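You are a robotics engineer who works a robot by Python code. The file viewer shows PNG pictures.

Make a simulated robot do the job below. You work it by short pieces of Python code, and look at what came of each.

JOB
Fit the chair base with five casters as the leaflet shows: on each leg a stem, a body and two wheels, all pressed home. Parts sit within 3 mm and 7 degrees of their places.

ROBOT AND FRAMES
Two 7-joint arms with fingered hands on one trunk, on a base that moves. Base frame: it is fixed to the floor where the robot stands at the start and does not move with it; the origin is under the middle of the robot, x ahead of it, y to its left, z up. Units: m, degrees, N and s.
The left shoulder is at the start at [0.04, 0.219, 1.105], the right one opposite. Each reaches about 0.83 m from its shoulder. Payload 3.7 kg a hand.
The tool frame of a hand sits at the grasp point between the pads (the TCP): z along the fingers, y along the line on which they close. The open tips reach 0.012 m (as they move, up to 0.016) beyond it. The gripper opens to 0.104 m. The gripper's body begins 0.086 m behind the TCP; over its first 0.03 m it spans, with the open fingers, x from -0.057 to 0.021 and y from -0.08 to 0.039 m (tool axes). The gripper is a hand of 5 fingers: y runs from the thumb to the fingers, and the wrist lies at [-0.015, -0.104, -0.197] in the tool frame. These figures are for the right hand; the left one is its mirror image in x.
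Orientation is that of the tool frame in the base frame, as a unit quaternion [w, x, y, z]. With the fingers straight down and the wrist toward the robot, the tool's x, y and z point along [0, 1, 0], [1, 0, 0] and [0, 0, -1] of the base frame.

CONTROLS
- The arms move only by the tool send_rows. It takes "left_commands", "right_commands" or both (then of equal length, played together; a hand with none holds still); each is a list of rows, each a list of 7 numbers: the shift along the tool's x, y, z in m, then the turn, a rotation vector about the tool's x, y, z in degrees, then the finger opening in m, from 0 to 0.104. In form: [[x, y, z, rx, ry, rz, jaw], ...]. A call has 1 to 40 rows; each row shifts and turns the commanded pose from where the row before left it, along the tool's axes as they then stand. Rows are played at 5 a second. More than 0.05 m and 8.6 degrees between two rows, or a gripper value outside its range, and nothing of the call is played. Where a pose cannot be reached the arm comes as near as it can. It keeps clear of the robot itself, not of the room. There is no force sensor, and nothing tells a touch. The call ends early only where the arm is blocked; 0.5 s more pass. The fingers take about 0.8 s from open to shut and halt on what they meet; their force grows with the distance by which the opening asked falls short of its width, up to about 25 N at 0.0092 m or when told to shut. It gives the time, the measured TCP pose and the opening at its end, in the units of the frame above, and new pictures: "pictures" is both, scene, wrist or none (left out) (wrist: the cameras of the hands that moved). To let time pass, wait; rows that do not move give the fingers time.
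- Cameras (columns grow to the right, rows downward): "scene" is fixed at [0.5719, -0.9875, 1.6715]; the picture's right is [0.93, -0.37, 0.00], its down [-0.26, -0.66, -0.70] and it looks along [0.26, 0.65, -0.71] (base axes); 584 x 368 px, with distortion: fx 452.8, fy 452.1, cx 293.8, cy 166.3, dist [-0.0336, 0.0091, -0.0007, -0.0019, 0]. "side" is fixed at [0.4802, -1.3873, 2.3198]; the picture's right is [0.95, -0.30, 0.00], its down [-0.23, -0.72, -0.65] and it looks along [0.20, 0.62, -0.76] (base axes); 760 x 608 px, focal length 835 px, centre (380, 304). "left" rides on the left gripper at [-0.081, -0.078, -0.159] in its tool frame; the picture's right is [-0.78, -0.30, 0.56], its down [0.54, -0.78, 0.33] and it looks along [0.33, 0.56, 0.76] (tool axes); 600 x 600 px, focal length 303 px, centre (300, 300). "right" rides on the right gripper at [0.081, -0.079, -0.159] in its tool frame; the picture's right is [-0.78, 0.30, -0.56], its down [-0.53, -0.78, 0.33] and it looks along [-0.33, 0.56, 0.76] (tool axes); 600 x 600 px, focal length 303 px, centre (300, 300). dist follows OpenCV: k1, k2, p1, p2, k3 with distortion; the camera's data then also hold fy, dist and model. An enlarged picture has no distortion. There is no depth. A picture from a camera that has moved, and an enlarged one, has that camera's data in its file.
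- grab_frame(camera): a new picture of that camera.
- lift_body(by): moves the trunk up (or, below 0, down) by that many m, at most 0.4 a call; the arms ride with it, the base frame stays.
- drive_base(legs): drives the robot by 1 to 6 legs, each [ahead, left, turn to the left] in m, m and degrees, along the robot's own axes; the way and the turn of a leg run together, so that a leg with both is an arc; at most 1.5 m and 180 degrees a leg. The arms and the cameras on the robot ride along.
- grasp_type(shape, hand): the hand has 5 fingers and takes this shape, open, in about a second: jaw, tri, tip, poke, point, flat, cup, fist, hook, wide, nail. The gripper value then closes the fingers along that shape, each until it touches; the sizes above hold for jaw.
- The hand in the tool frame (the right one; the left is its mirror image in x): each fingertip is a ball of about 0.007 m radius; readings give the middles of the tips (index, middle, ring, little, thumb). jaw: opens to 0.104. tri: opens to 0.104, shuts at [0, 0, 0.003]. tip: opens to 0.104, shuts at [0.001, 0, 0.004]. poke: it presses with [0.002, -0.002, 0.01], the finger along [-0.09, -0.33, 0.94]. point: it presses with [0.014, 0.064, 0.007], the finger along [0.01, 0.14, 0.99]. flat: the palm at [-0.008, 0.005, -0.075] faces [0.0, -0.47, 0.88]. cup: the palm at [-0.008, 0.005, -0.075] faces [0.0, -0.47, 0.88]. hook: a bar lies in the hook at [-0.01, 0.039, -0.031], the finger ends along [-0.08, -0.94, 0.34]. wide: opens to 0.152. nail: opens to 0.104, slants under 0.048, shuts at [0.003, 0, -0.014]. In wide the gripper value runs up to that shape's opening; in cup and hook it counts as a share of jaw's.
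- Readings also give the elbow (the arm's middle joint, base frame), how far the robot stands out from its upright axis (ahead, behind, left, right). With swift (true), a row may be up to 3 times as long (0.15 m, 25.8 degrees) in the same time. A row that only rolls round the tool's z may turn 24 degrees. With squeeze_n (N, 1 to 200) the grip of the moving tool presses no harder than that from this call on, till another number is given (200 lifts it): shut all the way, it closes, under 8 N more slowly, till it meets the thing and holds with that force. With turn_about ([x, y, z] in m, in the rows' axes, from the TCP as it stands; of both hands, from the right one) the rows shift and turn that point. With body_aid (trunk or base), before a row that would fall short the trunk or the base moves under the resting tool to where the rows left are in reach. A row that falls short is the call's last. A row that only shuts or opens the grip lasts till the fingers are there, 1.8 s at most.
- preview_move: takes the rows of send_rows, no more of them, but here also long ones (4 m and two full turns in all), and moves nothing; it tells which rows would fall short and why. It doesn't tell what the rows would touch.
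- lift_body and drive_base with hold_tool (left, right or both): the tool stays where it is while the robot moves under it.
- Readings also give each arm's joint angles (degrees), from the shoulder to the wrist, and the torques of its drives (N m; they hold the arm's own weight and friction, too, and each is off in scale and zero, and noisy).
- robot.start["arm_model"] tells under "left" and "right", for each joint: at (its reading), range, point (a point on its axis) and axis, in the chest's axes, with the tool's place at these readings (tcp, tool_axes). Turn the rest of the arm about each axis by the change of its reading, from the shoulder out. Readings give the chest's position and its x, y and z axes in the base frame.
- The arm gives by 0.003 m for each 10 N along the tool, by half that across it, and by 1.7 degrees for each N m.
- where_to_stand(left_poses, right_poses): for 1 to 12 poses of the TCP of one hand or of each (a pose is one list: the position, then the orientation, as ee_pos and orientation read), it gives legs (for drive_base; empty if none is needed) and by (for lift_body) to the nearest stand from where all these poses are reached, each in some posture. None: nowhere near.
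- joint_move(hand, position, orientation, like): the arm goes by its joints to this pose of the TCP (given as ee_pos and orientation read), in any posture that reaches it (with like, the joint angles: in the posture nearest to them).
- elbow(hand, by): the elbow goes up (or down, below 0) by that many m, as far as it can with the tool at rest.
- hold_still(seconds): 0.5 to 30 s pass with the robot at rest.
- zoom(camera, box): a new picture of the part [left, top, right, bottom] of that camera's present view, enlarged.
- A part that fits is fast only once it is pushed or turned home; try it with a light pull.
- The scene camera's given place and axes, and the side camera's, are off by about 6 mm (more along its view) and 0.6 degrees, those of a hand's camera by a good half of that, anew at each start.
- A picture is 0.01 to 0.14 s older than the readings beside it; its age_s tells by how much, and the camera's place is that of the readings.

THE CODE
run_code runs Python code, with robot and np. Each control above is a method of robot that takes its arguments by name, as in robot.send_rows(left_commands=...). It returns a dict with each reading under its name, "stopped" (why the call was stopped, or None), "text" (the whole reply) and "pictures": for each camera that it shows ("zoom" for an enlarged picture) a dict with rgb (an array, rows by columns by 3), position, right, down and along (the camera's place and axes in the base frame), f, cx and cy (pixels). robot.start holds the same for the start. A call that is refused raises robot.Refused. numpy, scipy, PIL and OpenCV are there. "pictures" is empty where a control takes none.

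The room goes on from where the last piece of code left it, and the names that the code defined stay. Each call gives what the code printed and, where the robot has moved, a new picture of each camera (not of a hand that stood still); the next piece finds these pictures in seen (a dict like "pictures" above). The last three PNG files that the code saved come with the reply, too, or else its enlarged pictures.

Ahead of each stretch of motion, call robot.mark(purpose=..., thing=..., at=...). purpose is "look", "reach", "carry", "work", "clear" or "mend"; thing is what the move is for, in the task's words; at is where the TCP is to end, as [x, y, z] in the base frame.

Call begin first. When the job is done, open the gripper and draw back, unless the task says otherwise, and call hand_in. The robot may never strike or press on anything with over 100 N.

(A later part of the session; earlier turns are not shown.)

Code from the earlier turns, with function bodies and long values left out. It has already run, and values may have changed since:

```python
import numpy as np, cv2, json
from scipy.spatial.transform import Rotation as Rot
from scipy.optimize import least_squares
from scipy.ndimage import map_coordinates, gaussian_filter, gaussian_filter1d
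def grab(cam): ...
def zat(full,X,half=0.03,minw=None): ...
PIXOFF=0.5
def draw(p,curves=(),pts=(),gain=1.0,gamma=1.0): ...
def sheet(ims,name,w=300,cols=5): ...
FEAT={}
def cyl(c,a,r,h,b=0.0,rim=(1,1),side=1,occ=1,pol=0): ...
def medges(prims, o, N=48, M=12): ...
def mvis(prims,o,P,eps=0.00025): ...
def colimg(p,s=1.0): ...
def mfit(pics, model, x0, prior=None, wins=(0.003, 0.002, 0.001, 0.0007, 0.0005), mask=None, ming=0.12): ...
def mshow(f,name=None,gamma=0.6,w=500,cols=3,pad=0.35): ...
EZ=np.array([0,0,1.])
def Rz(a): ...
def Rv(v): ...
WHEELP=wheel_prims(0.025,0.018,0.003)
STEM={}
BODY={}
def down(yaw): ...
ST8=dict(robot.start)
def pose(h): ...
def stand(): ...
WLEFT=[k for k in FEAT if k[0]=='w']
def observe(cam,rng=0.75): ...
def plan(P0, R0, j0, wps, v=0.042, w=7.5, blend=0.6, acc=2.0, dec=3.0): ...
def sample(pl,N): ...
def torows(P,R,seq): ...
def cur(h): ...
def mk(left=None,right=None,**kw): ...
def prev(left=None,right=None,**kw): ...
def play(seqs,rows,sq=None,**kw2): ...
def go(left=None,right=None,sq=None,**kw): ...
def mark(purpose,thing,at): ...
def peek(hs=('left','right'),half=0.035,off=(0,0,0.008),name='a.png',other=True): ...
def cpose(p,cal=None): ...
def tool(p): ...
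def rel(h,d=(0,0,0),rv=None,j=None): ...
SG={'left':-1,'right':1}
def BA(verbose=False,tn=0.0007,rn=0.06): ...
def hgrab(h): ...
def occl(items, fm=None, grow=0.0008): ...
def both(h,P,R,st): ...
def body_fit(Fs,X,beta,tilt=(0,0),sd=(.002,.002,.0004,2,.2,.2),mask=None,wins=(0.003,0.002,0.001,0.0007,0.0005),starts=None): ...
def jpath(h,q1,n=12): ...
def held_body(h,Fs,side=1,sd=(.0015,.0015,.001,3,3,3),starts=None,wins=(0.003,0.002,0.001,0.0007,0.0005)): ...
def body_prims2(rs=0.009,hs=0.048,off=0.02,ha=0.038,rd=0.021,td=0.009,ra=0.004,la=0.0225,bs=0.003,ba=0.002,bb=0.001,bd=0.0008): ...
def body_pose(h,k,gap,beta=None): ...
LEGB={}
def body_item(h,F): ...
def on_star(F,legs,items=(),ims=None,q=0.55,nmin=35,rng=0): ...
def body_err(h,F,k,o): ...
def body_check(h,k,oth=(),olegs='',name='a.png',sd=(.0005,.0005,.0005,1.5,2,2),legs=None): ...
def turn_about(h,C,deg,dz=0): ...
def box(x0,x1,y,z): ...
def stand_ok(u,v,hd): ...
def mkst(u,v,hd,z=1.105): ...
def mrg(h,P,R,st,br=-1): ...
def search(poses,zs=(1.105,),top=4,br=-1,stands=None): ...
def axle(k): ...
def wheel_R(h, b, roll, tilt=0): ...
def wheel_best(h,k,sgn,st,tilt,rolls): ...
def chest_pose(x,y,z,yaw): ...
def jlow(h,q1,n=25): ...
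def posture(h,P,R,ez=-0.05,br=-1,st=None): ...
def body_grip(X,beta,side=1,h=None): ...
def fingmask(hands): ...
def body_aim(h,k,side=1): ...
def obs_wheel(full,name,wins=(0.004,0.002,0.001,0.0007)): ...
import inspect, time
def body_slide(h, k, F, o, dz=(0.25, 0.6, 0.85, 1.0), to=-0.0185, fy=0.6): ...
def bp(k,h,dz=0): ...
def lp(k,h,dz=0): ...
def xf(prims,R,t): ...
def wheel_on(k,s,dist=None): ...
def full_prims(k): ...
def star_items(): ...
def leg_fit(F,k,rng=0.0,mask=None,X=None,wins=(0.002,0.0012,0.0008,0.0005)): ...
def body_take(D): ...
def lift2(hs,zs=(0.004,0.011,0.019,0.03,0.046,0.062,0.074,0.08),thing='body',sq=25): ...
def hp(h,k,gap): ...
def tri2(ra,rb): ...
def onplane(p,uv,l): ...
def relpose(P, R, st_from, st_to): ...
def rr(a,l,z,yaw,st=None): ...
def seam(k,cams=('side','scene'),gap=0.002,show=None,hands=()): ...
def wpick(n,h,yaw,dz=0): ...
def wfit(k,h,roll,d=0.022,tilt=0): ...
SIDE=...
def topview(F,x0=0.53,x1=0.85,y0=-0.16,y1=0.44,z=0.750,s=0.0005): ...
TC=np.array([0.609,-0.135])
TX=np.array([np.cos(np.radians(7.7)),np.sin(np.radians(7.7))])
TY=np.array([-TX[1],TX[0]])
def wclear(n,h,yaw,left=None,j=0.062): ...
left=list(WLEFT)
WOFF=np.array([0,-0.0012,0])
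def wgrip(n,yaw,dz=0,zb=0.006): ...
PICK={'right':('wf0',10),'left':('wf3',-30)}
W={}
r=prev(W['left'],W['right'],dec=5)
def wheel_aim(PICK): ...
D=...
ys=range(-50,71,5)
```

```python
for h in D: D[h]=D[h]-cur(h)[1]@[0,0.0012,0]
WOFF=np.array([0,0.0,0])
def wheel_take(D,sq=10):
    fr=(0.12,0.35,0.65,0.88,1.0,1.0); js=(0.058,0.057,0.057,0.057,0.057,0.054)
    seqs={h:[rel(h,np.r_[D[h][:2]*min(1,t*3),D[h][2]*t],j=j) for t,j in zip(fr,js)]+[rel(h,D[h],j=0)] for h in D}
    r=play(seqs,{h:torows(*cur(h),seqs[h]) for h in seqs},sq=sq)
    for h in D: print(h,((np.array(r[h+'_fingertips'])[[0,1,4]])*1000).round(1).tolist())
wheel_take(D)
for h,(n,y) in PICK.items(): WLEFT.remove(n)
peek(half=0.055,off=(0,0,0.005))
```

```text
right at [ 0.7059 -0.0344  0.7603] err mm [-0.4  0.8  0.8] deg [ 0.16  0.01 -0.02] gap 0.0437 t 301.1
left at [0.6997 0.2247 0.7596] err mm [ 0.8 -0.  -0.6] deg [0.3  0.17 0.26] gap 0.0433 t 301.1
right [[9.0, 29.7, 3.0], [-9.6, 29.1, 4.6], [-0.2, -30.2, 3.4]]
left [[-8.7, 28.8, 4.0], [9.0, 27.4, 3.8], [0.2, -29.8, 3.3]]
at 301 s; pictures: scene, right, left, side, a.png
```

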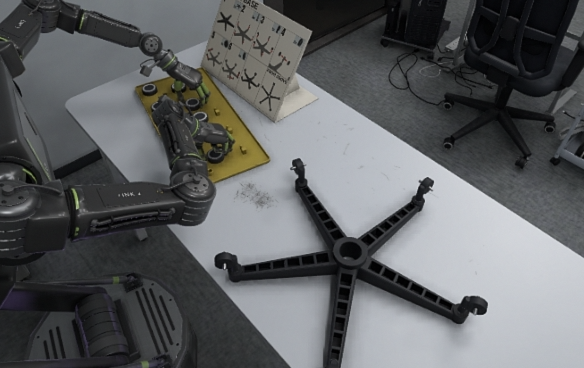

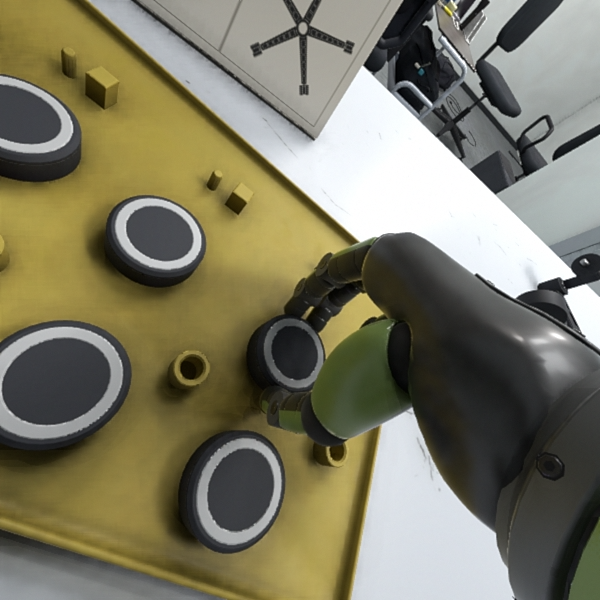

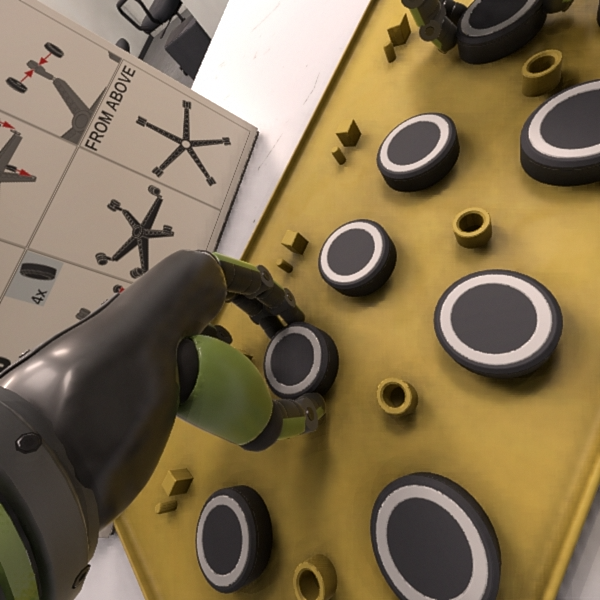

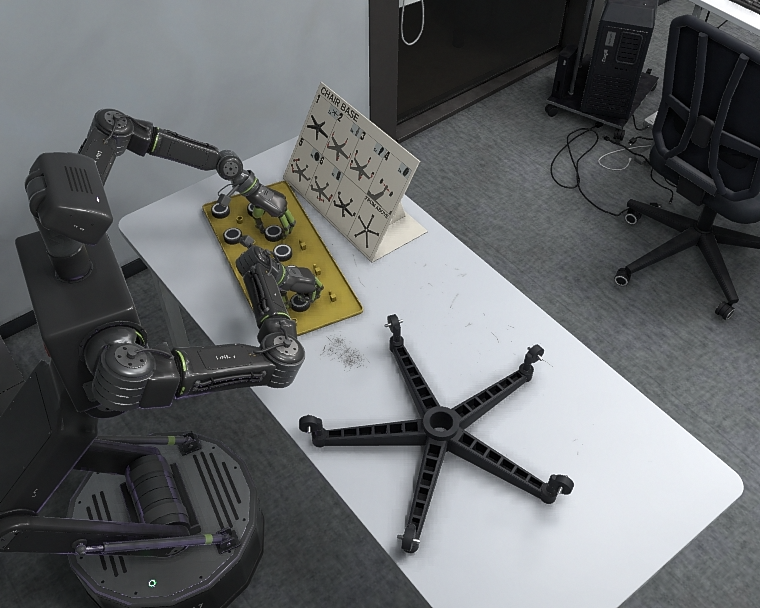

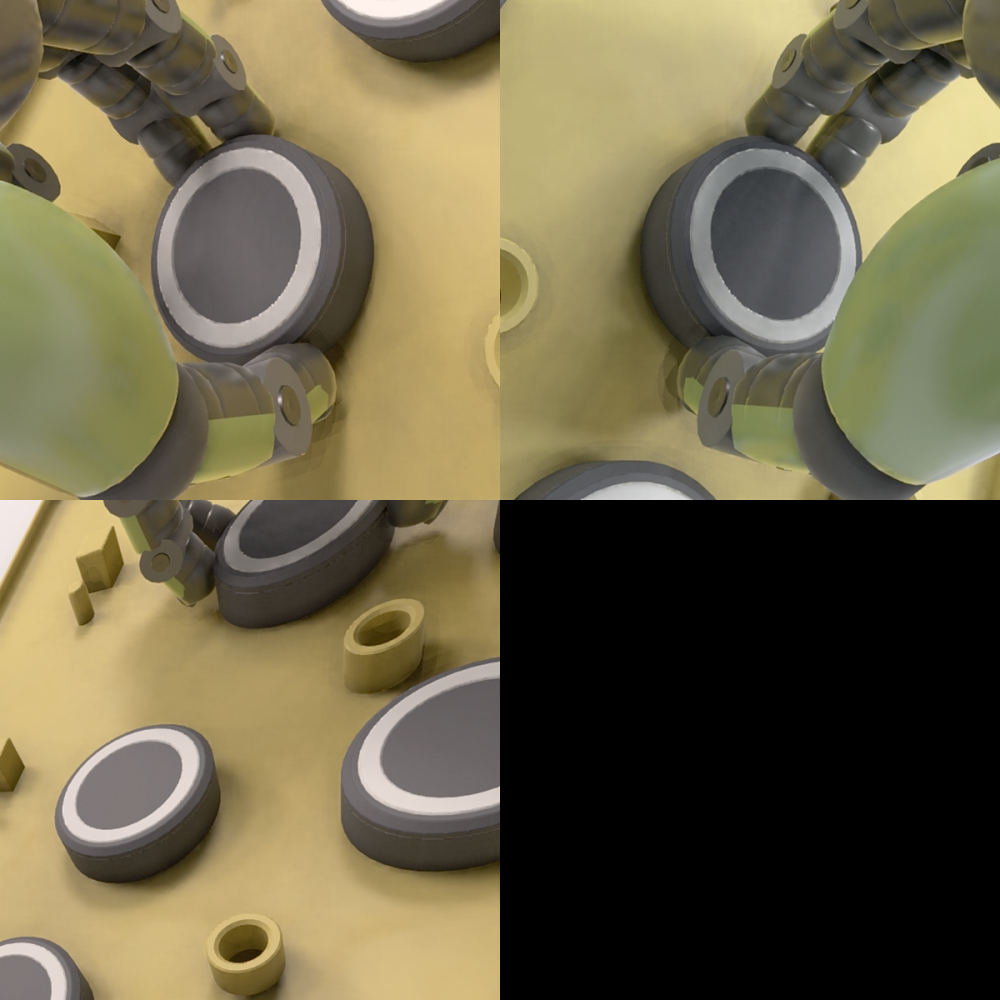

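```python
HW={}
def frame_z(z):
    z=np.array(z,float); z/=np.linalg.norm(z); t=EZ if abs(z[2])<0.9 else np.array([1.,0,0]); x=np.cross(t,z); x/=np.linalg.norm(x); return np.array([x,np.cross(z,x),z]).T
def wheel_fit(Fs,X,n,sd=(.002,.002,.002,3,3),mask=None,wins=(0.003,0.0015,0.0008,0.0005),prims=None,half=0.036):
    # X: centre of the ring face, n: its outward normal
    R0=frame_z(n); pics=[p for p in(zat(F,X-0.008*R0[:,2],half) for F in Fs) if p is not None]
    model=lambda x:(prims or WHEELP,R0@Rv([x[3],x[4],0]),X+x[:3])
    f=mfit(pics,model,np.zeros(5),sd,wins=wins,mask=mask,ming=0.08); _,R,t=model(f['x']); f['X']=t; f['nrm']=R[:,2]; return f
def hmask(hs=None):
    return fingmask([pose(h)+(ST8[h+'_fingertips'],[0,1,4]) for h in (hs or('left','right'))])
def held_wheel(h,F=None,more=(),items=(),sd=(.002,.002,.002,3,3)):
    F=F or hgrab(h); P,R=tool(F); c,n=HW.get(h,(np.array([0,0,-0.0037]),np.array([0,0,-1.])))
    m=occl(list(items),fingmask([(P,R,ST8[h+'_fingertips'],[0,1,4])]))
    f=wheel_fit([F]+list(more),P+R@c,R@n,sd,m); o=((f['X']-P)@R,f['nrm']@R)
    print(h,'ring centre in tool',(o[0]*1000).round(2),'tilt',np.degrees(o[1][:2]).round(2),f['n'],f['N'],'sd',(f['sd'][:3]*1000).round(2),f['sd'][3:].round(2)); HW[h]=o; return f
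ims=[]
for h in('left','right'): ims+=mshow(held_wheel(h),w=400,pad=0.15)
for h,n in(('left','wf2'),('left','wn2'),('right','wf1'),('right','wn0')):
    f=wheel_fit([hgrab(h)],FEAT[n],EZ); print('  flat',n,(f['x'][:3]*1000).round(2),f['x'][3:].round(2),f['n'],f['N']); ims+=mshow(f,w=400,pad=0.15)
lift2(['left','right'],zs=(0.003,0.010,0.022,0.04,0.058,0.068),thing='wheels',sq=22)
for h in('left','right'): ims+=mshow(held_wheel(h),w=400,pad=0.15); print((np.array(ST8[h+'_fingertips'])[[0,1,4]]*1000).round(1).tolist())
sheet(ims,'a.png',400,4)
```

```text
left ring centre in tool [-0.66  0.38 -4.47] tilt [0.26 0.48] 128 157 sd [0.26 0.09 0.38] [0.34 0.34]
right ring centre in tool [-0.16  0.85 -3.16] tilt [0.26 0.31] 108 147 sd [0.22 0.14 0.4 ] [0.43 0.37]
  flat wf2 [ 0.04 -0.38  0.01] [-0.64  0.2 ] 148 192
  flat wn2 [-0.04 -0.61  0.4 ] [-0.78  0.25] 165 187
  flat wf1 [0.7  0.05 0.17] [-0.37  0.21] 158 191
  flat wn0 [ 0.48 -0.03  0.04] [-0.11  0.22] 159 190
left at [0.6986 0.2254 0.8295] err mm [-0.3  0.7  1.3] deg [0.2  0.11 0.26] gap 0.0393 t 302.7
right at [ 0.7055 -0.0348  0.8277] err mm [-0.8  0.4  0.2] deg [ 0.16  0.01 -0.02] gap 0.039 t 302.7
left ring centre in tool [-0.44 -0.11 -4.19] tilt [-0.13  0.17] 120 155 sd [0.26 0.09 0.39] [0.37 0.36]
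[[-8.7, 26.9, 4.2], [8.8, 27.3, 4.4], [0.2, -29.8, 3.3]]
right ring centre in tool [-0.25  0.65 -3.17] tilt [0.98 0.49] 116 141 sd [0.23 0.14 0.41] [0.44 0.38]
[[9.4, 27.0, 4.2], [-9.8, 27.7, 4.3], [0.3, -29.1, 2.9]]
at 303 s; pictures: scene, right, left, side, a.png
```

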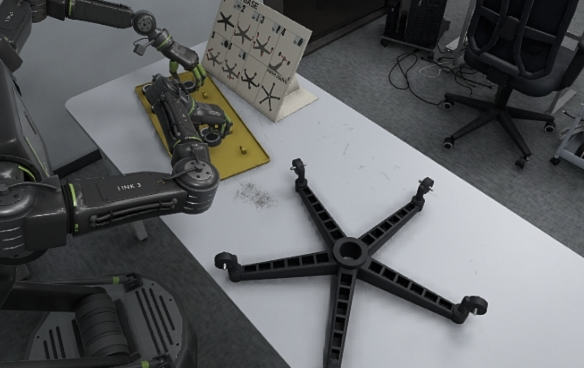

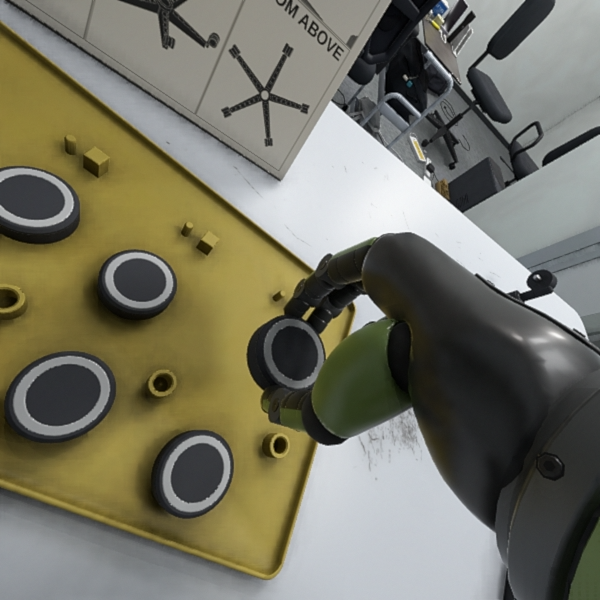

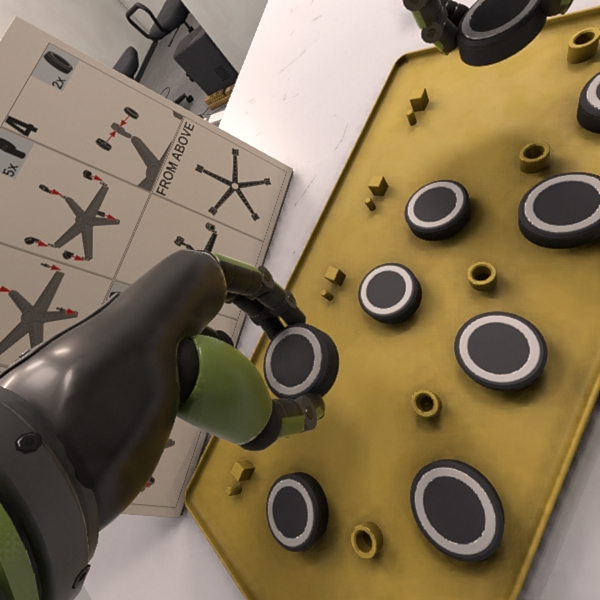

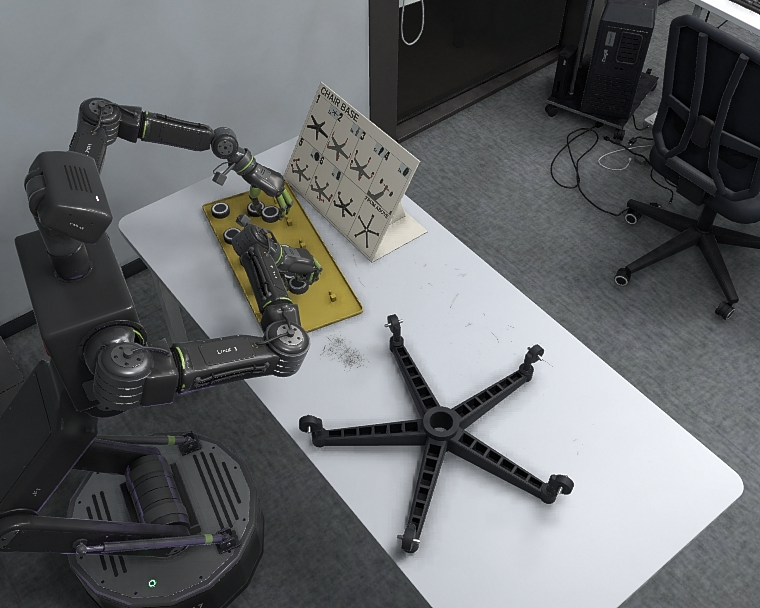

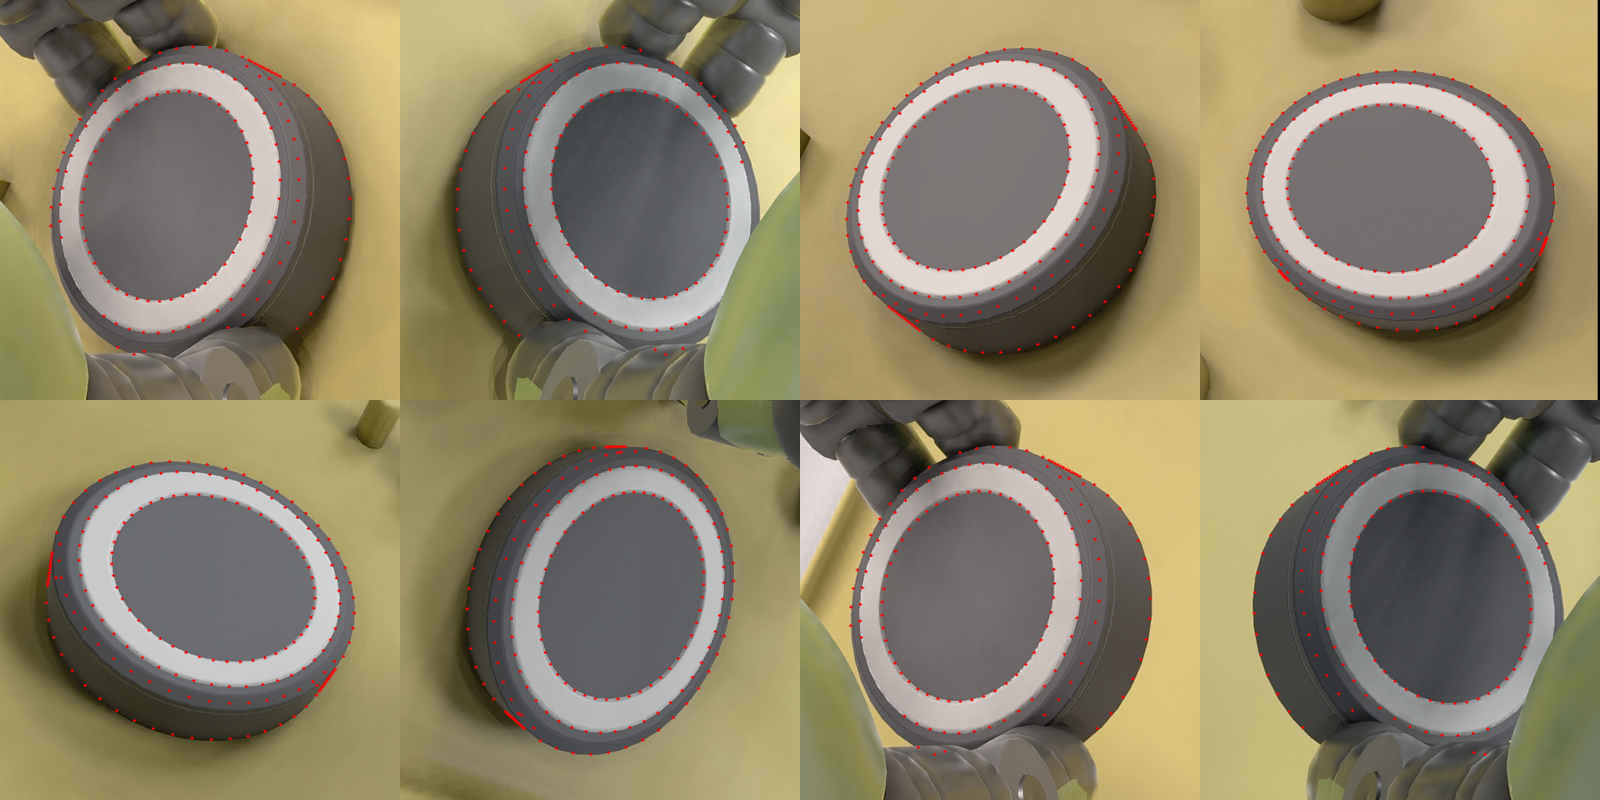

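```python
WT_=0.018; AXH=0.0223
def wheel_pose(h,k,dist,roll):
    # tool pose that puts the held wheel's ring face at dist from the body's mid plane, on the axle
    C,a=axle(k); s=SIDE[k][h]; c,n=HW.get(h,(np.array([0,0,-0.0037]),np.array([0,0,-1.])))
    R=wheel_R(h,-s*a,roll); v=np.cross(R@n,s*a); R=Rv(np.degrees(v))@R
    return C+s*a*dist-R@c,R
def axle(k):
    R=Rz(LEGB[k][0]); return FEAT['h'+k]+[0,0,LEGB[k][1]]+R@[0.0203,0,0.037],R[:,1]
for h in('left','right'):
    print(h,[(ro,[round(mrg(h,*wheel_pose(h,'E',d,ro),stand())) for d in(0.02,0.08)]) for ro in(-15,0,15,30,45)])
def slerp(R0,R1,t): return R0@Rv(t*Rot.from_matrix(R0.T@R1).as_rotvec(degrees=True))
def path_margin(h,wps,st=None,P0=None):
    P,R=P0 or cur(h); pl=plan(P,R,0,wps); return [round(mrg(h,p,r,st or stand())) for p,r,j in sample(pl,14)]
ROLL={'left':20,'right':20}; W={}
C,a=axle('E')
for h in('left','right'):
    s=SIDE['E'][h]; P0,R0=cur(h); P1,R1=wheel_pose(h,'E',0.047,ROLL[h])
    if h=='right': W[h]=[(P0+[0,-0.08,0.07],slerp(R0,R1,0.15),0),(C+[0.03,0,0.10],slerp(R0,R1,0.75),0),(P1+s*a*0.05+[0,0,0.055],R1,0),(P1+s*a*0.028+[0,0,0.003],R1,0),(P1,R1,0)]
    else: W[h]=[(P0+[-0.01,-0.10,0.05],slerp(R0,R1,0.1),0),(P1+s*a*0.2+[0,0,0.06],slerp(R0,R1,0.8),0),(P1+s*a*0.10+[0,0,0.025],R1,0),(P1+s*a*0.04+[0,0,0.002],R1,0),(P1,R1,0)]
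    print(h,np.degrees(Rot.from_matrix(R0.T@R1).magnitude()).round(),path_margin(h,W[h]))
r=prev(W['left'],W['right'],dec=6)
seqs,rows=mk(W['left'],W['right'],dec=6)
for l,r_ in zip(seqs['left'],seqs['right']): print(l[0].round(3),r_[0].round(3),round(np.linalg.norm(l[0]-r_[0]),3),((r_[0]-C)@a).round(3))
```

```text
left [(-15, [20, 28]), (0, [24, 32]), (15, [27, 35]), (30, [29, 29]), (45, [19, 19])]
right [(-15, [37, 34]), (0, [32, 34]), (15, [28, 34]), (30, [26, 32]), (45, [26, 33])]
left 117.0 [53, 47, 44, 46, 48, 51, 53, 55, 54, 50, 45, 38, 33, 32]
right 123.0 [27, 36, 33, 25, 20, 17, 16, 18, 22, 24, 28, 31, 30, 30]
24 rows: every row is in reach
left fingertips at the last pose, as now bent (base frame): [[0.658, -0.391, 0.79], [0.643, -0.387, 0.785], [0.634, -0.313, 0.809], [0.625, -0.306, 0.805], [0.632, -0.383, 0.841]]
right fingertips at the last pose, as now bent (base frame): [[0.64, -0.468, 0.793], [0.623, -0.463, 0.786], [0.579, -0.522, 0.812], [0.567, -0.524, 0.808], [0.613, -0.461, 0.843]]
[0.698 0.216 0.833] [ 0.706 -0.042  0.834] 0.258 -0.388
[0.695 0.189 0.846] [ 0.706 -0.064  0.853] 0.254 -0.367
[0.692 0.153 0.864] [ 0.706 -0.094  0.878] 0.248 -0.338
[0.69  0.12  0.875] [ 0.705 -0.123  0.894] 0.244 -0.31
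[0.689 0.091 0.878] [ 0.701 -0.152  0.899] 0.244 -0.281
[0.69  0.063 0.878] [ 0.697 -0.181  0.901] 0.246 -0.252
[0.69  0.036 0.877] [ 0.693 -0.21   0.903] 0.247 -0.223
[0.691 0.008 0.877] [ 0.688 -0.239  0.905] 0.249 -0.194
[ 0.691 -0.019  0.877] [ 0.684 -0.268  0.906] 0.251 -0.164
[ 0.691 -0.047  0.876] [ 0.68  -0.297  0.908] 0.252 -0.135
[ 0.692 -0.074  0.876] [ 0.676 -0.326  0.91 ] 0.254 -0.106
[ 0.692 -0.102  0.876] [ 0.672 -0.355  0.911] 0.256 -0.077
[ 0.693 -0.13   0.876] [ 0.668 -0.384  0.913] 0.258 -0.048
[ 0.693 -0.157  0.875] [ 0.663 -0.412  0.913] 0.259 -0.02
[ 0.692 -0.185  0.873] [ 0.654 -0.436  0.908] 0.256 0.006
[ 0.687 -0.214  0.866] [ 0.642 -0.457  0.899] 0.249 0.029
[ 0.679 -0.244  0.855] [ 0.63  -0.478  0.889] 0.241 0.052
[ 0.671 -0.274  0.844] [ 0.618 -0.497  0.878] 0.231 0.074
[ 0.663 -0.305  0.833] [ 0.612 -0.506  0.862] 0.21 0.084
[ 0.656 -0.332  0.823] [ 0.612 -0.5    0.842] 0.175 0.079
[ 0.65  -0.354  0.818] [ 0.615 -0.488  0.827] 0.139 0.066
[ 0.646 -0.37   0.816] [ 0.618 -0.477  0.82 ] 0.111 0.054
[ 0.643 -0.379  0.815] [ 0.62  -0.469  0.817] 0.093 0.047
[ 0.642 -0.383  0.815] [ 0.621 -0.467  0.816] 0.087 0.044
at 303 s; pictures: scene, side
```

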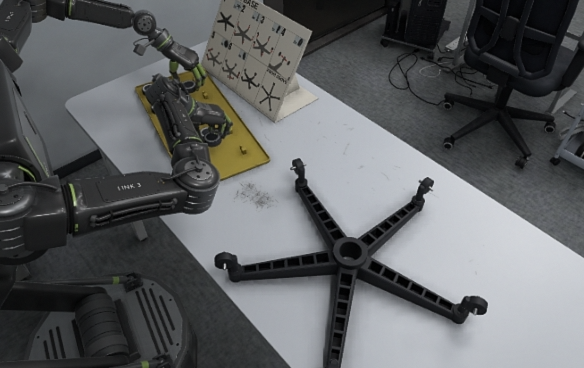

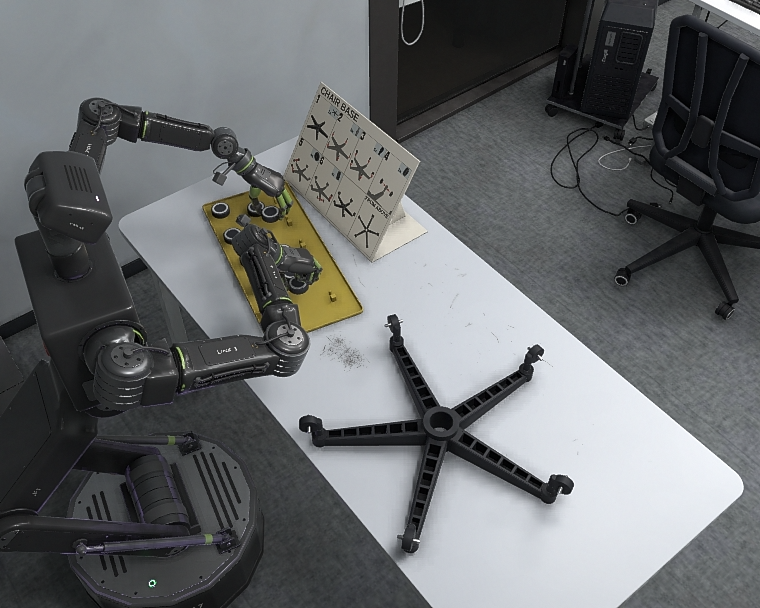

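```python
mark('carry','wheels',W['right'][-1][0]); go(W['left'],W['right'],dec=6)
print(ST8['left_elbow'],ST8['right_elbow'],ST8['left_joint angles'],ST8['right_joint angles'])
ims=[]
for c in('left','right','side','scene'):
    p=zat(grab(c),C-[0,0,0.01],0.07)
    if p is not None: ims.append(draw(p,gamma=0.55))
sheet(ims,'a.png',700,2)
```

```text
left at [ 0.6413 -0.3803  0.8128] err mm [-1.2  2.4 -2.1] deg [ 0.51  0.09 -0.09] gap 0.0381 t 308.6
right at [ 0.6208 -0.4658  0.8176] err mm [0.1 0.8 1.7] deg [-0.06  0.1   0.2 ] gap 0.0385 t 308.6
[0.5536, 0.067, 1.0421] [0.3213, -0.7379, 1.1068] [79.6, 5.8, -114.3, 84.6, 133.3, -16.1, 95.4] [73.6, 99.6, -118.0, 116.2, 164.5, -22.8, 43.3]
at 309 s; pictures: scene, right, left, side, a.png
```

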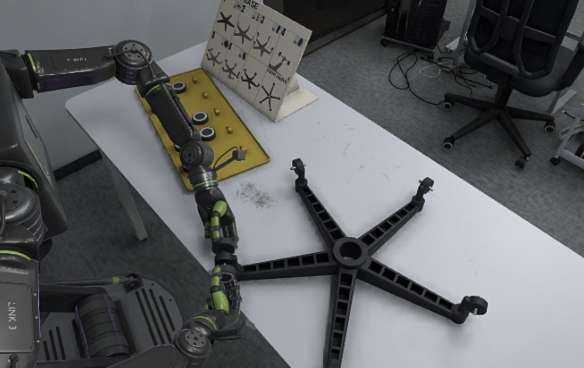

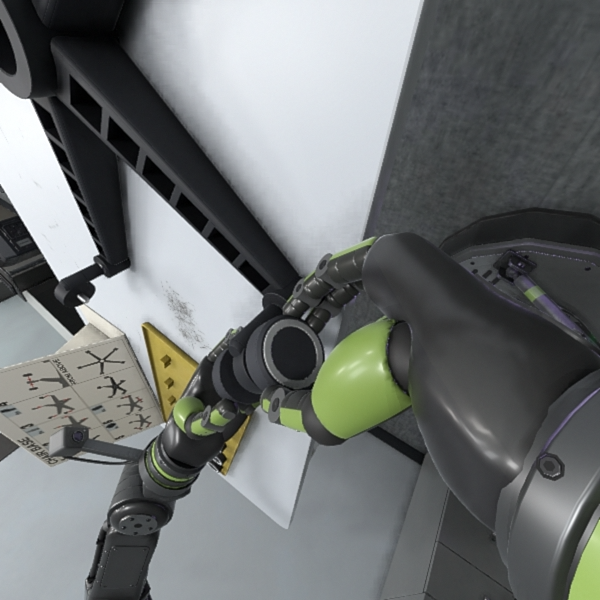

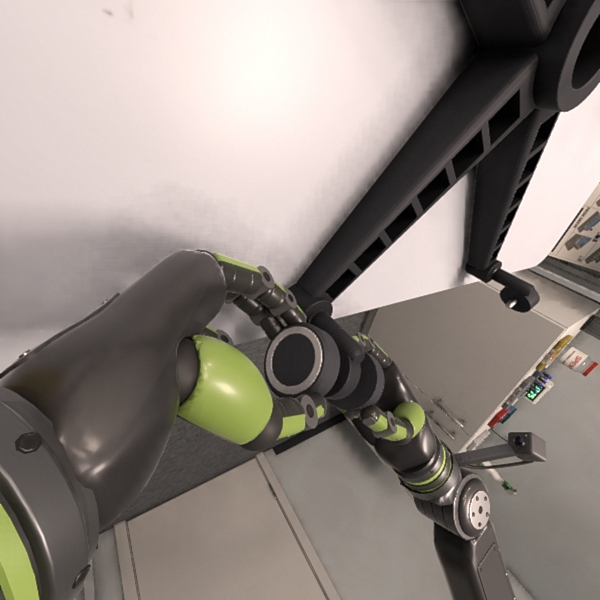

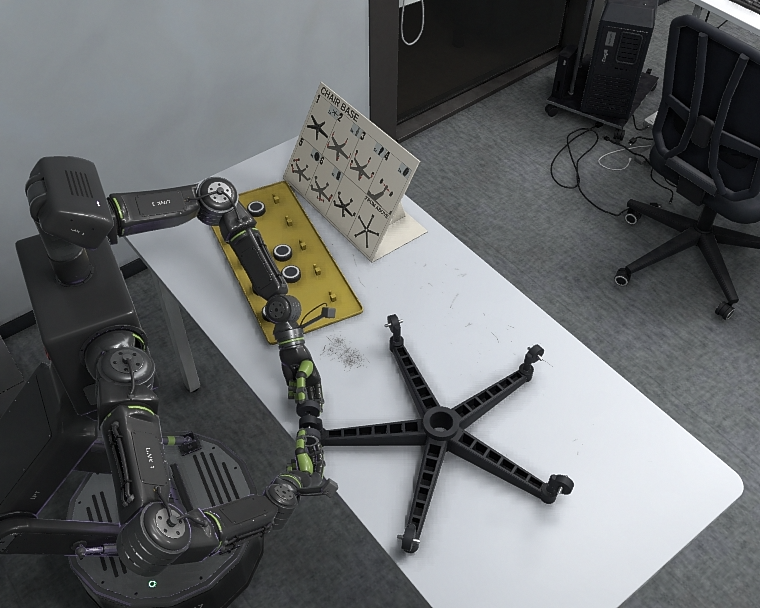

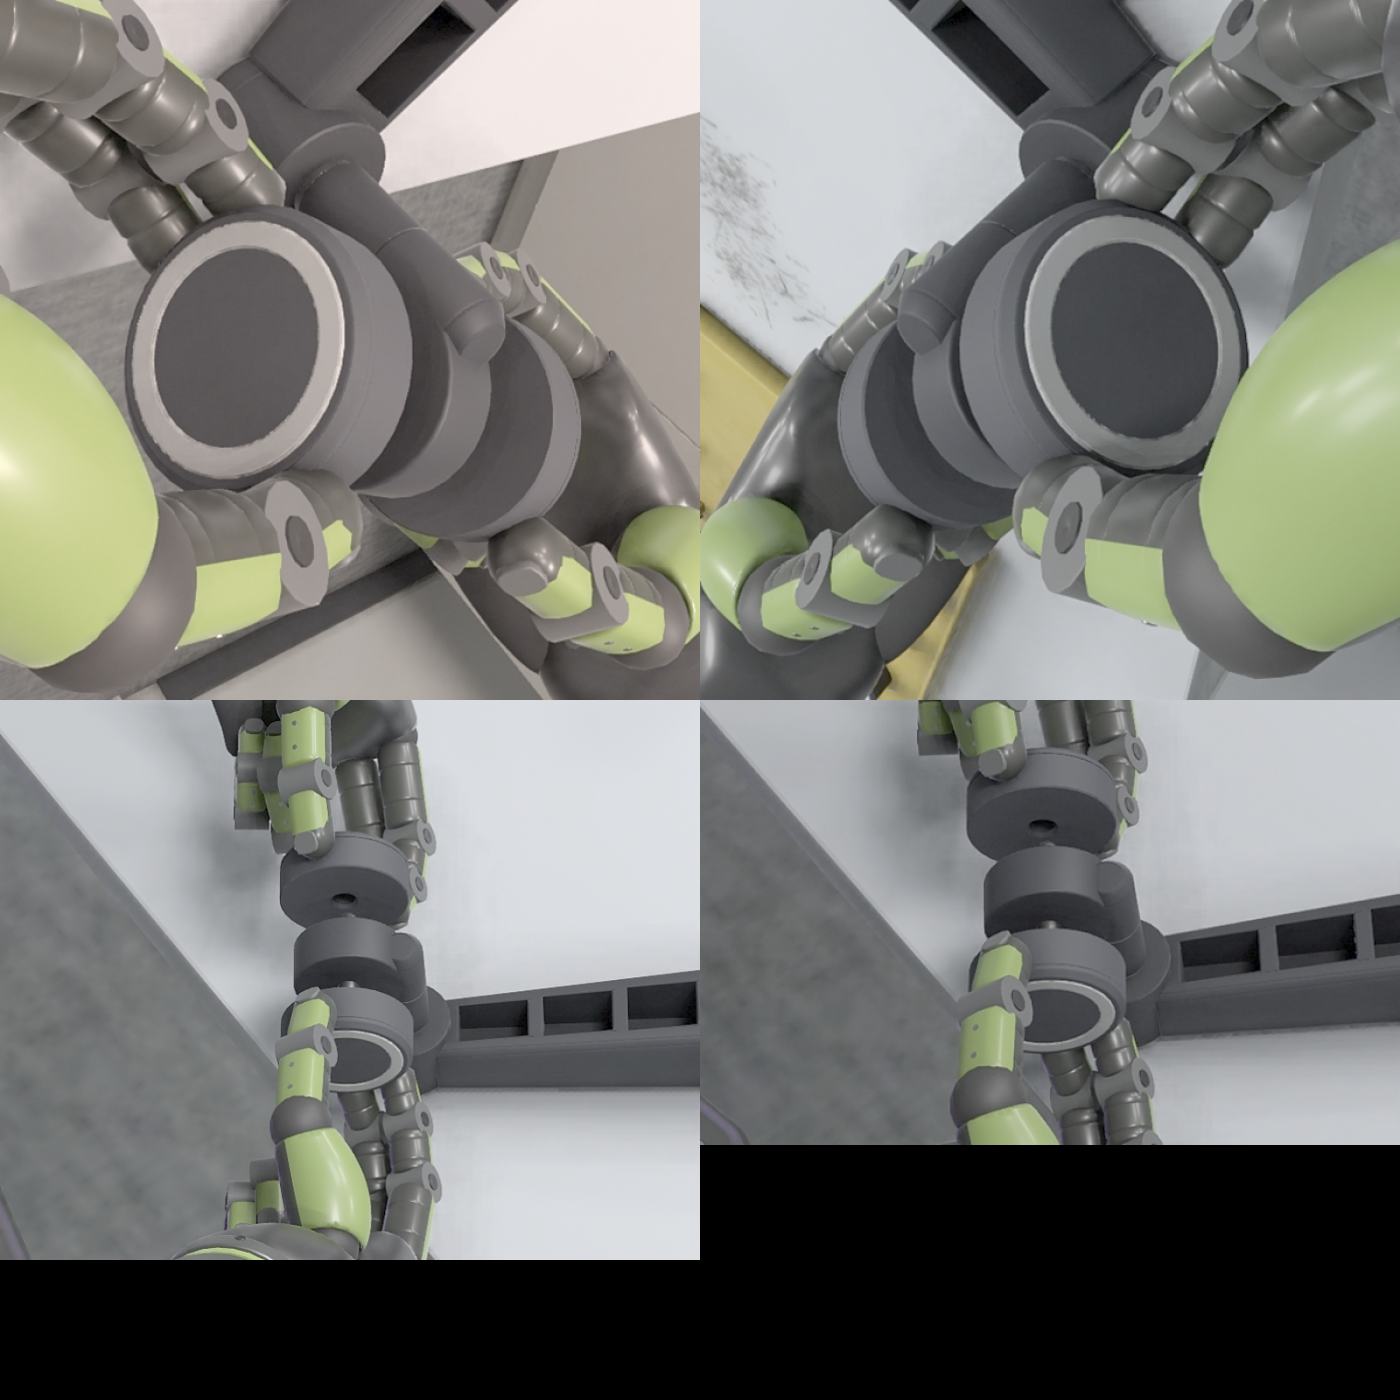

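```python
def mfit2(pics,model,x0,prior,wins=(0.003,0.002,0.001,0.0007,0.0005),mask=None,ming=0.08,N=64):
    # model(x)->(prims in the base frame, list of camera shifts)
    x0=np.array(x0,float);x=x0.copy(); prior=np.array(prior,float); CP=[cpose(p) for p in pics]
    def pts(x,full=False):
        prims,sh=model(x); out=[]
        for p,(o,Rc),s_ in zip(pics,CP,sh):
            o=o+s_; W,T=medges(prims,o,N=N); c=(W-o)@Rc
            uv=np.c_[p['f']*c[:,0]/c[:,2]+p['cx'],p['f']*c[:,1]/c[:,2]+p['cy']]
            if full:
                c2=(W+1e-4*T-o)@Rc; d=np.c_[p['f']*c2[:,0]/c2[:,2]+p['cx'],p['f']*c2[:,1]/c2[:,2]+p['cy']]-uv
                n=np.c_[-d[:,1],d[:,0]]; n/=np.linalg.norm(n,axis=1)[:,None]+1e-12
                v=mvis(prims,o,W)&(uv[:,0]>2)&(uv[:,1]>2)&(uv[:,0]<p['rgb'].shape[1]-2)&(uv[:,1]<p['rgb'].shape[0]-2)
                if mask is not None: v&=mask(p,o-s_,W-s_,W)
                out.append((uv,n,v,p['f']/c[:,2]))
            else: out.append(uv)
        return out
    CI=[colimg(p) for p in pics]
    for w in wins:
        M=[]
        for p,ci,(uv,n,v,sc) in zip(pics,CI,pts(x,True)):
            idx=np.where(v)[0]; t=np.linspace(-1,1,41); Lw=np.maximum(w*sc[idx],2.0)
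            Q=uv[idx,None,:]+n[idx,None,:]*(Lw[:,None]*t)[...,None]-PIXOFF
            I=np.stack([map_coordinates(ci[...,i],[Q[...,1],Q[...,0]],order=1,cval=np.nan) for i in range(3)],-1)
            g=np.linalg.norm(np.gradient(gaussian_filter1d(I,1.0,axis=1),axis=1),axis=-1)/(Lw[:,None]*0.05); g=np.nan_to_num(g)
            pk=np.zeros_like(g); pk[:,1:-1]=np.where((g[:,1:-1]>=g[:,:-2])&(g[:,1:-1]>=g[:,2:]),g[:,1:-1],0)
            j=(pk*(1-0.6*t**2)).argmax(1); gm=pk[np.arange(len(j)),j]; ok=gm>ming
            M.append((idx[ok],(uv[idx]+n[idx]*(Lw*t[j])[:,None])[ok],n[idx][ok],sc[idx][ok],np.minimum(gm[ok]/0.3,1)))
        s=max(w/4,0.00015); G=np.concatenate([m[4] for m in M])
        def res(x,raw=False):
            e=[((uv[i]-q)*n).sum(1)/sc for uv,(i,q,n,sc,g) in zip(pts(x),M)]
            if raw: return e
            e=np.concatenate(e); return np.r_[np.sign(e)*np.sqrt(np.log1p((e/s)**2))*G*0.5,(x-x0)/prior]
        o=least_squares(res,x,x_scale=prior,max_nfev=8); x=o.x
    e=res(x,True); cov=np.linalg.pinv(o.jac.T@o.jac); vis=[uv[v] for uv,n,v,sc in pts(x,True)]
    return dict(x=x,cov=cov,sd=np.sqrt(np.diag(cov)),n=[int((np.abs(a)<0.0003).sum()) for a in e],N=[len(v) for v in vis],vis=vis,pics=pics)
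def wheel_prims(r=0.025,z0=-0.0175,z1=-0.003,rb=0.0045,b=0.0005):
    return [cyl([0,0,(z0+z1)/2],EZ,r,(z1-z0)/2,b,rim=(1,1)),cyl([0,0,z1/2],EZ,0.0214,-z1/2,0,rim=(0,1),side=0),cyl([0,0,0],EZ,0.0167,0,0,rim=(0,1),side=0,occ=0),cyl([0,0,z0],EZ,rb,0,0,rim=(0,1),side=0,occ=0)]
WP=dict(r=0.025,z0=-0.0175,z1=-0.003,rb=0.0045)
def pair_fit(k,cams=('left','right','side','scene'),hs=('left','right'),shape=False,name='a.png',wins=(0.003,0.002,0.001,0.0007,0.0005),sdstar=0.0005,sdw=0.0006,store=True):
    C,a=axle(k); Fs={c:(hgrab(c) if c in('left','right') else grab(c)) for c in cams}
    pics=[p for p in(zat(Fs[c],C-[0,0,0.008],0.062) for c in cams) if p is not None]
    T={h:tool(Fs[h] if h in Fs else hgrab(h)) for h in('left','right')}
    fm=fingmask([T[h]+(ST8[h+'_fingertips'],[0,1,4]) for h in T])
    X0=FEAT['h'+k].copy(); base=full_prims(k); nb=6+5*len(hs)+4
    def parts(x):
        sh={'left':x[0:3],'right':x[3:6]}; wp=dict(WP)
        if shape: wp={kk:WP[kk]+x[nb+i] for i,kk in enumerate(WP)}
        wpr=wheel_prims(**wp); dS=x[nb-4:nb-1]; Rs=Rz(x[nb-1]); pr=xf(base,Rs,X0+dS); out={}
        for i,h in enumerate(hs):
            P,R=T[h]; c,n=HW[h]; y=x[6+5*i:11+5*i]; Rw=frame_z(n)@Rv([y[3],y[4],0]); cw=c+y[:3]
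            pr=pr+xf(wpr,R@Rw,P+sh[h]+R@cw); out[h]=(cw,Rw[:,2],P+sh[h]+R@cw,R@Rw[:,2])
        return pr,[sh.get(p['cam'],np.zeros(3)) for p in pics],out,(X0+dS+Rs@(C-X0),Rs@a)
    prior=[0.001]*6+[sdw,sdw,sdw,1.5,1.5]*len(hs)+[sdstar,sdstar,0.0003,0.5]+([0.001]*4 if shape else [])
    f=mfit2(pics,lambda x:parts(x)[:2],np.zeros(len(prior)),prior,wins=wins,mask=fm); x=f['x']; _,_,out,(C1,a1)=parts(x)
    rad=np.cross(a1,EZ); E={}
    print('cams',(x[:6]*1000).round(1),'star',(x[nb-4:nb-1]*1000).round(1),x[nb-1].round(1),f['n'],f['N'],('shape %s'%((x[nb:]*1000).round(2)) if shape else ''))
    for h in hs:
        cw,nw,Xw,Nw=out[h]; s=SIDE[k][h]; dist=(Xw-C1)@a1*s; e=Xw+Nw*WP['z0']-C1; e=e-(e@a1)*a1; tilt=np.degrees(np.cross(Nw,s*a1))
        E[h]=dict(dist=dist,e=e,rv=tilt,X=Xw+Nw*WP['z0'],n=s*a1)
        print(h,'ring at %.1f mm'%(dist*1000),'bore off (radial,up)',(np.array([e@rad,e[2]])*1000).round(1),'tilt (about radial, up)',np.array([tilt@rad,tilt[2]]).round(1),'in tool',(cw*1000).round(1),np.degrees(nw[:2]).round(1))
        if store: HW[h]=(cw,nw)
    if name: sheet(mshow(f,w=700,pad=0.1,gamma=0.5),name,700,2)
    f['dS']=x[nb-4:nb-1]; f['dyaw']=x[nb-1]; return E,f
t0=time.time(); E,f=pair_fit('E',shape=True,store=False); print(time.time()-t0)
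```

```text
cams [-0.5 -1.3  1.   0.4  1.9  1.7] star [ 0.2  0.2 -0.2] 0.0 [370, 334, 417, 423] [472, 407, 565, 565] shape [ 0.01  0.77  1.09 -0.41]
left ring at 47.4 mm bore off (radial,up) [1.9 0.2] tilt (about radial, up) [0.7 0.6] in tool [-1.   0.1 -4.2] [-0.7  0.1]
right ring at 43.8 mm bore off (radial,up) [0.2 3.1] tilt (about radial, up) [-0.   0.7] in tool [-0.2  0.6 -2.5] [0.3 0.3]
25.92758297920227
at 309 s; pictures: a.png
```

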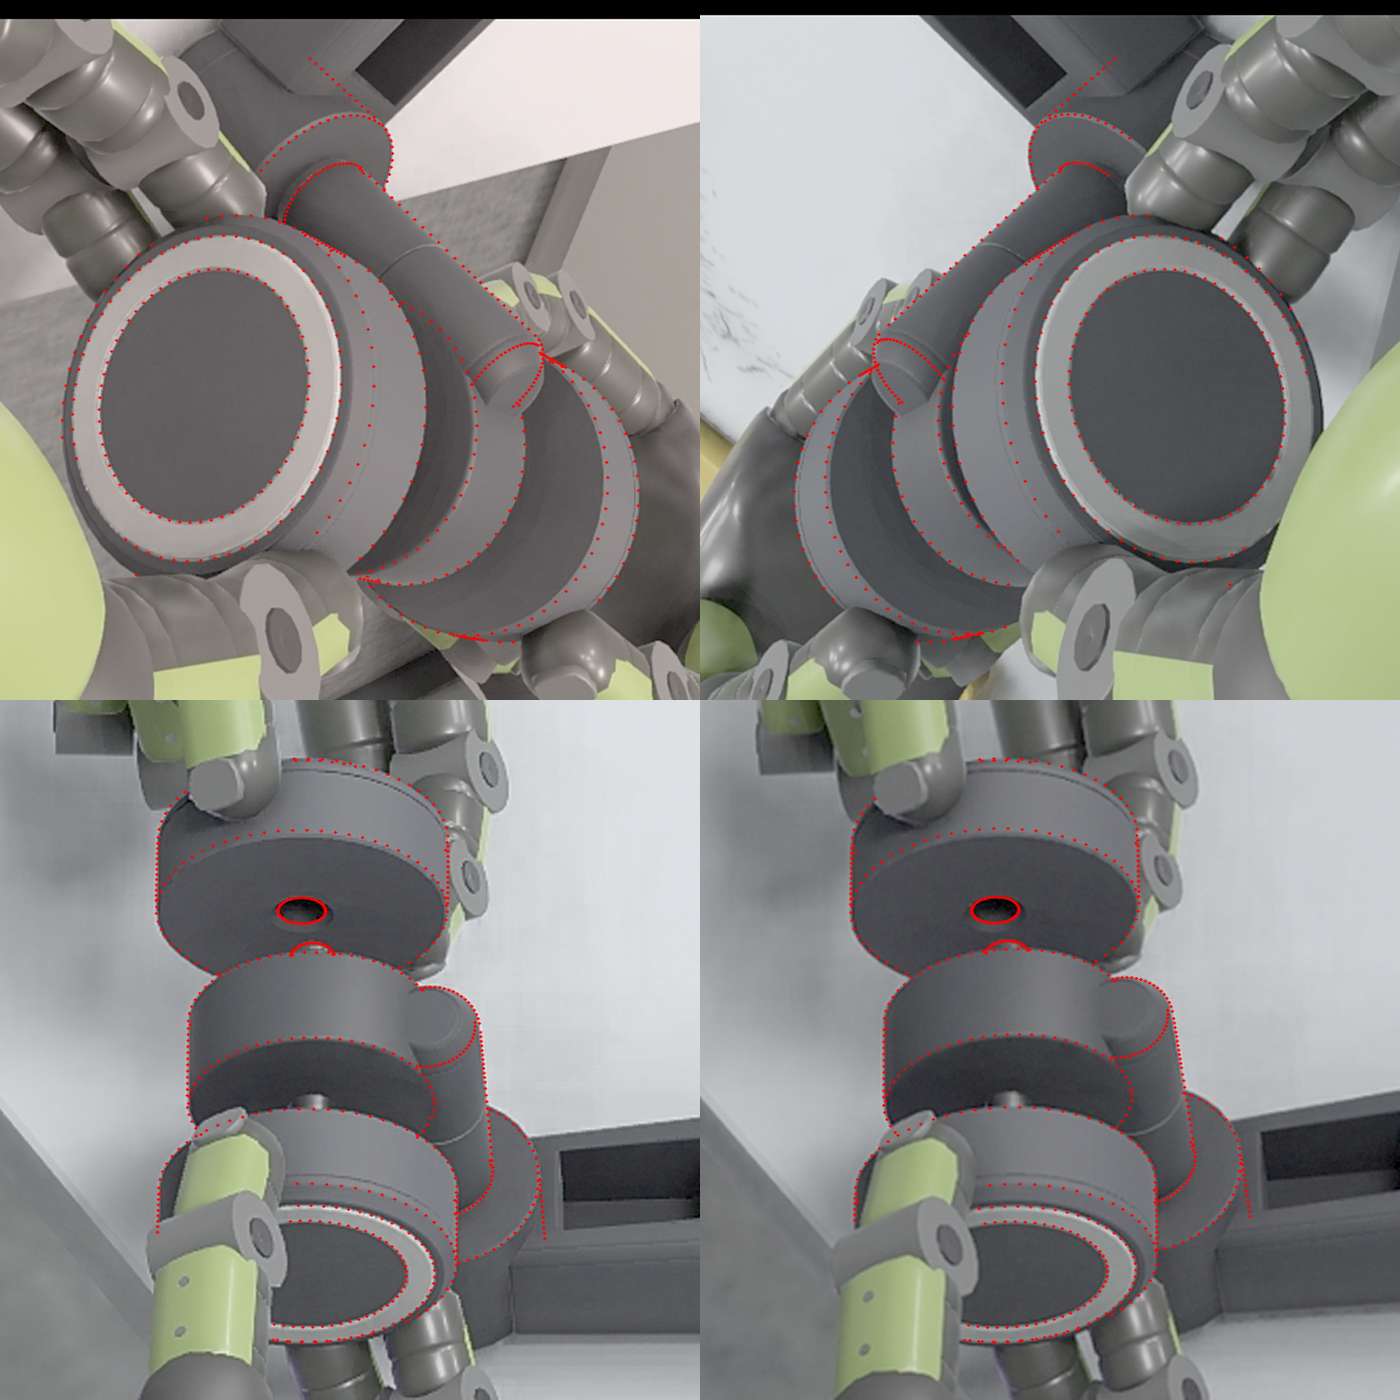

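```python
_medges0=medges
def medges(prims,o,N=48,M=12):
    P,T=_medges0(prims,o,N,M)
    if any(q.get('sil') for q in prims):
        i=0; ok=np.ones(len(P),bool)
        for q in prims:
            for s,fl in zip((-1,1),q['rim']):
                if not fl: continue
                if q.get('sil'):
                    X=P[i:i+N]; D=X-q['c']; D=D-np.outer(D@q['a'],q['a']); v=o-X; ok[i:i+N]=(v*D).sum(1)*(s*(v@q['a']))<0
                i+=N
            if q['side']: i+=2*M
        medges.ok=ok
    else: medges.ok=None
    return P,T
_mvis0=mvis
def mvis(prims,o,P,eps=0.00025):
    v=_mvis0(prims,o,P,eps)
    if eps>0 and getattr(medges,'ok',None) is not None and len(medges.ok)==len(v): v=v&medges.ok
    return v
def wheel_prims(r=0.025,z0=-0.0175,z1=-0.002,rf=0.0238,rb=0.0041,b=0.0012):
    t=cyl([0,0,(z0+z1)/2],EZ,r,(z1-z0)/2,b,rim=(1,1)); t['sil']=1
    return [t,cyl([0,0,z1/2],EZ,0.0214,-z1/2,0,rim=(0,1),side=0),cyl([0,0,0],EZ,0.0167,0,0,rim=(0,1),side=0,occ=0),cyl([0,0,z0],EZ,rf,0,0,rim=(0,1),side=0,occ=0)]
WP=dict(r=0.025,z0=-0.0175,z1=-0.0015,rf=0.0238)
E,f=pair_fit('E',shape=True,store=False)
```

```text
cams [-0.6 -1.6  0.9  0.4  2.1  1.4] star [ 0.2  0.2 -0.2] 0.1 [388, 336, 397, 404] [478, 408, 529, 525] shape [0.02 0.31 0.15 0.74]
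left ring at 47.0 mm bore off (radial,up) [ 1.8 -0.1] tilt (about radial, up) [0.9 0.2] in tool [-1.   0.1 -4.1] [-0.3 -0.2]
right ring at 43.6 mm bore off (radial,up) [0.2 3. ] tilt (about radial, up) [0.2 0.7] in tool [-0.1  0.6 -2.6] [0.2 0.6]
at 309 s; pictures: a.png
```

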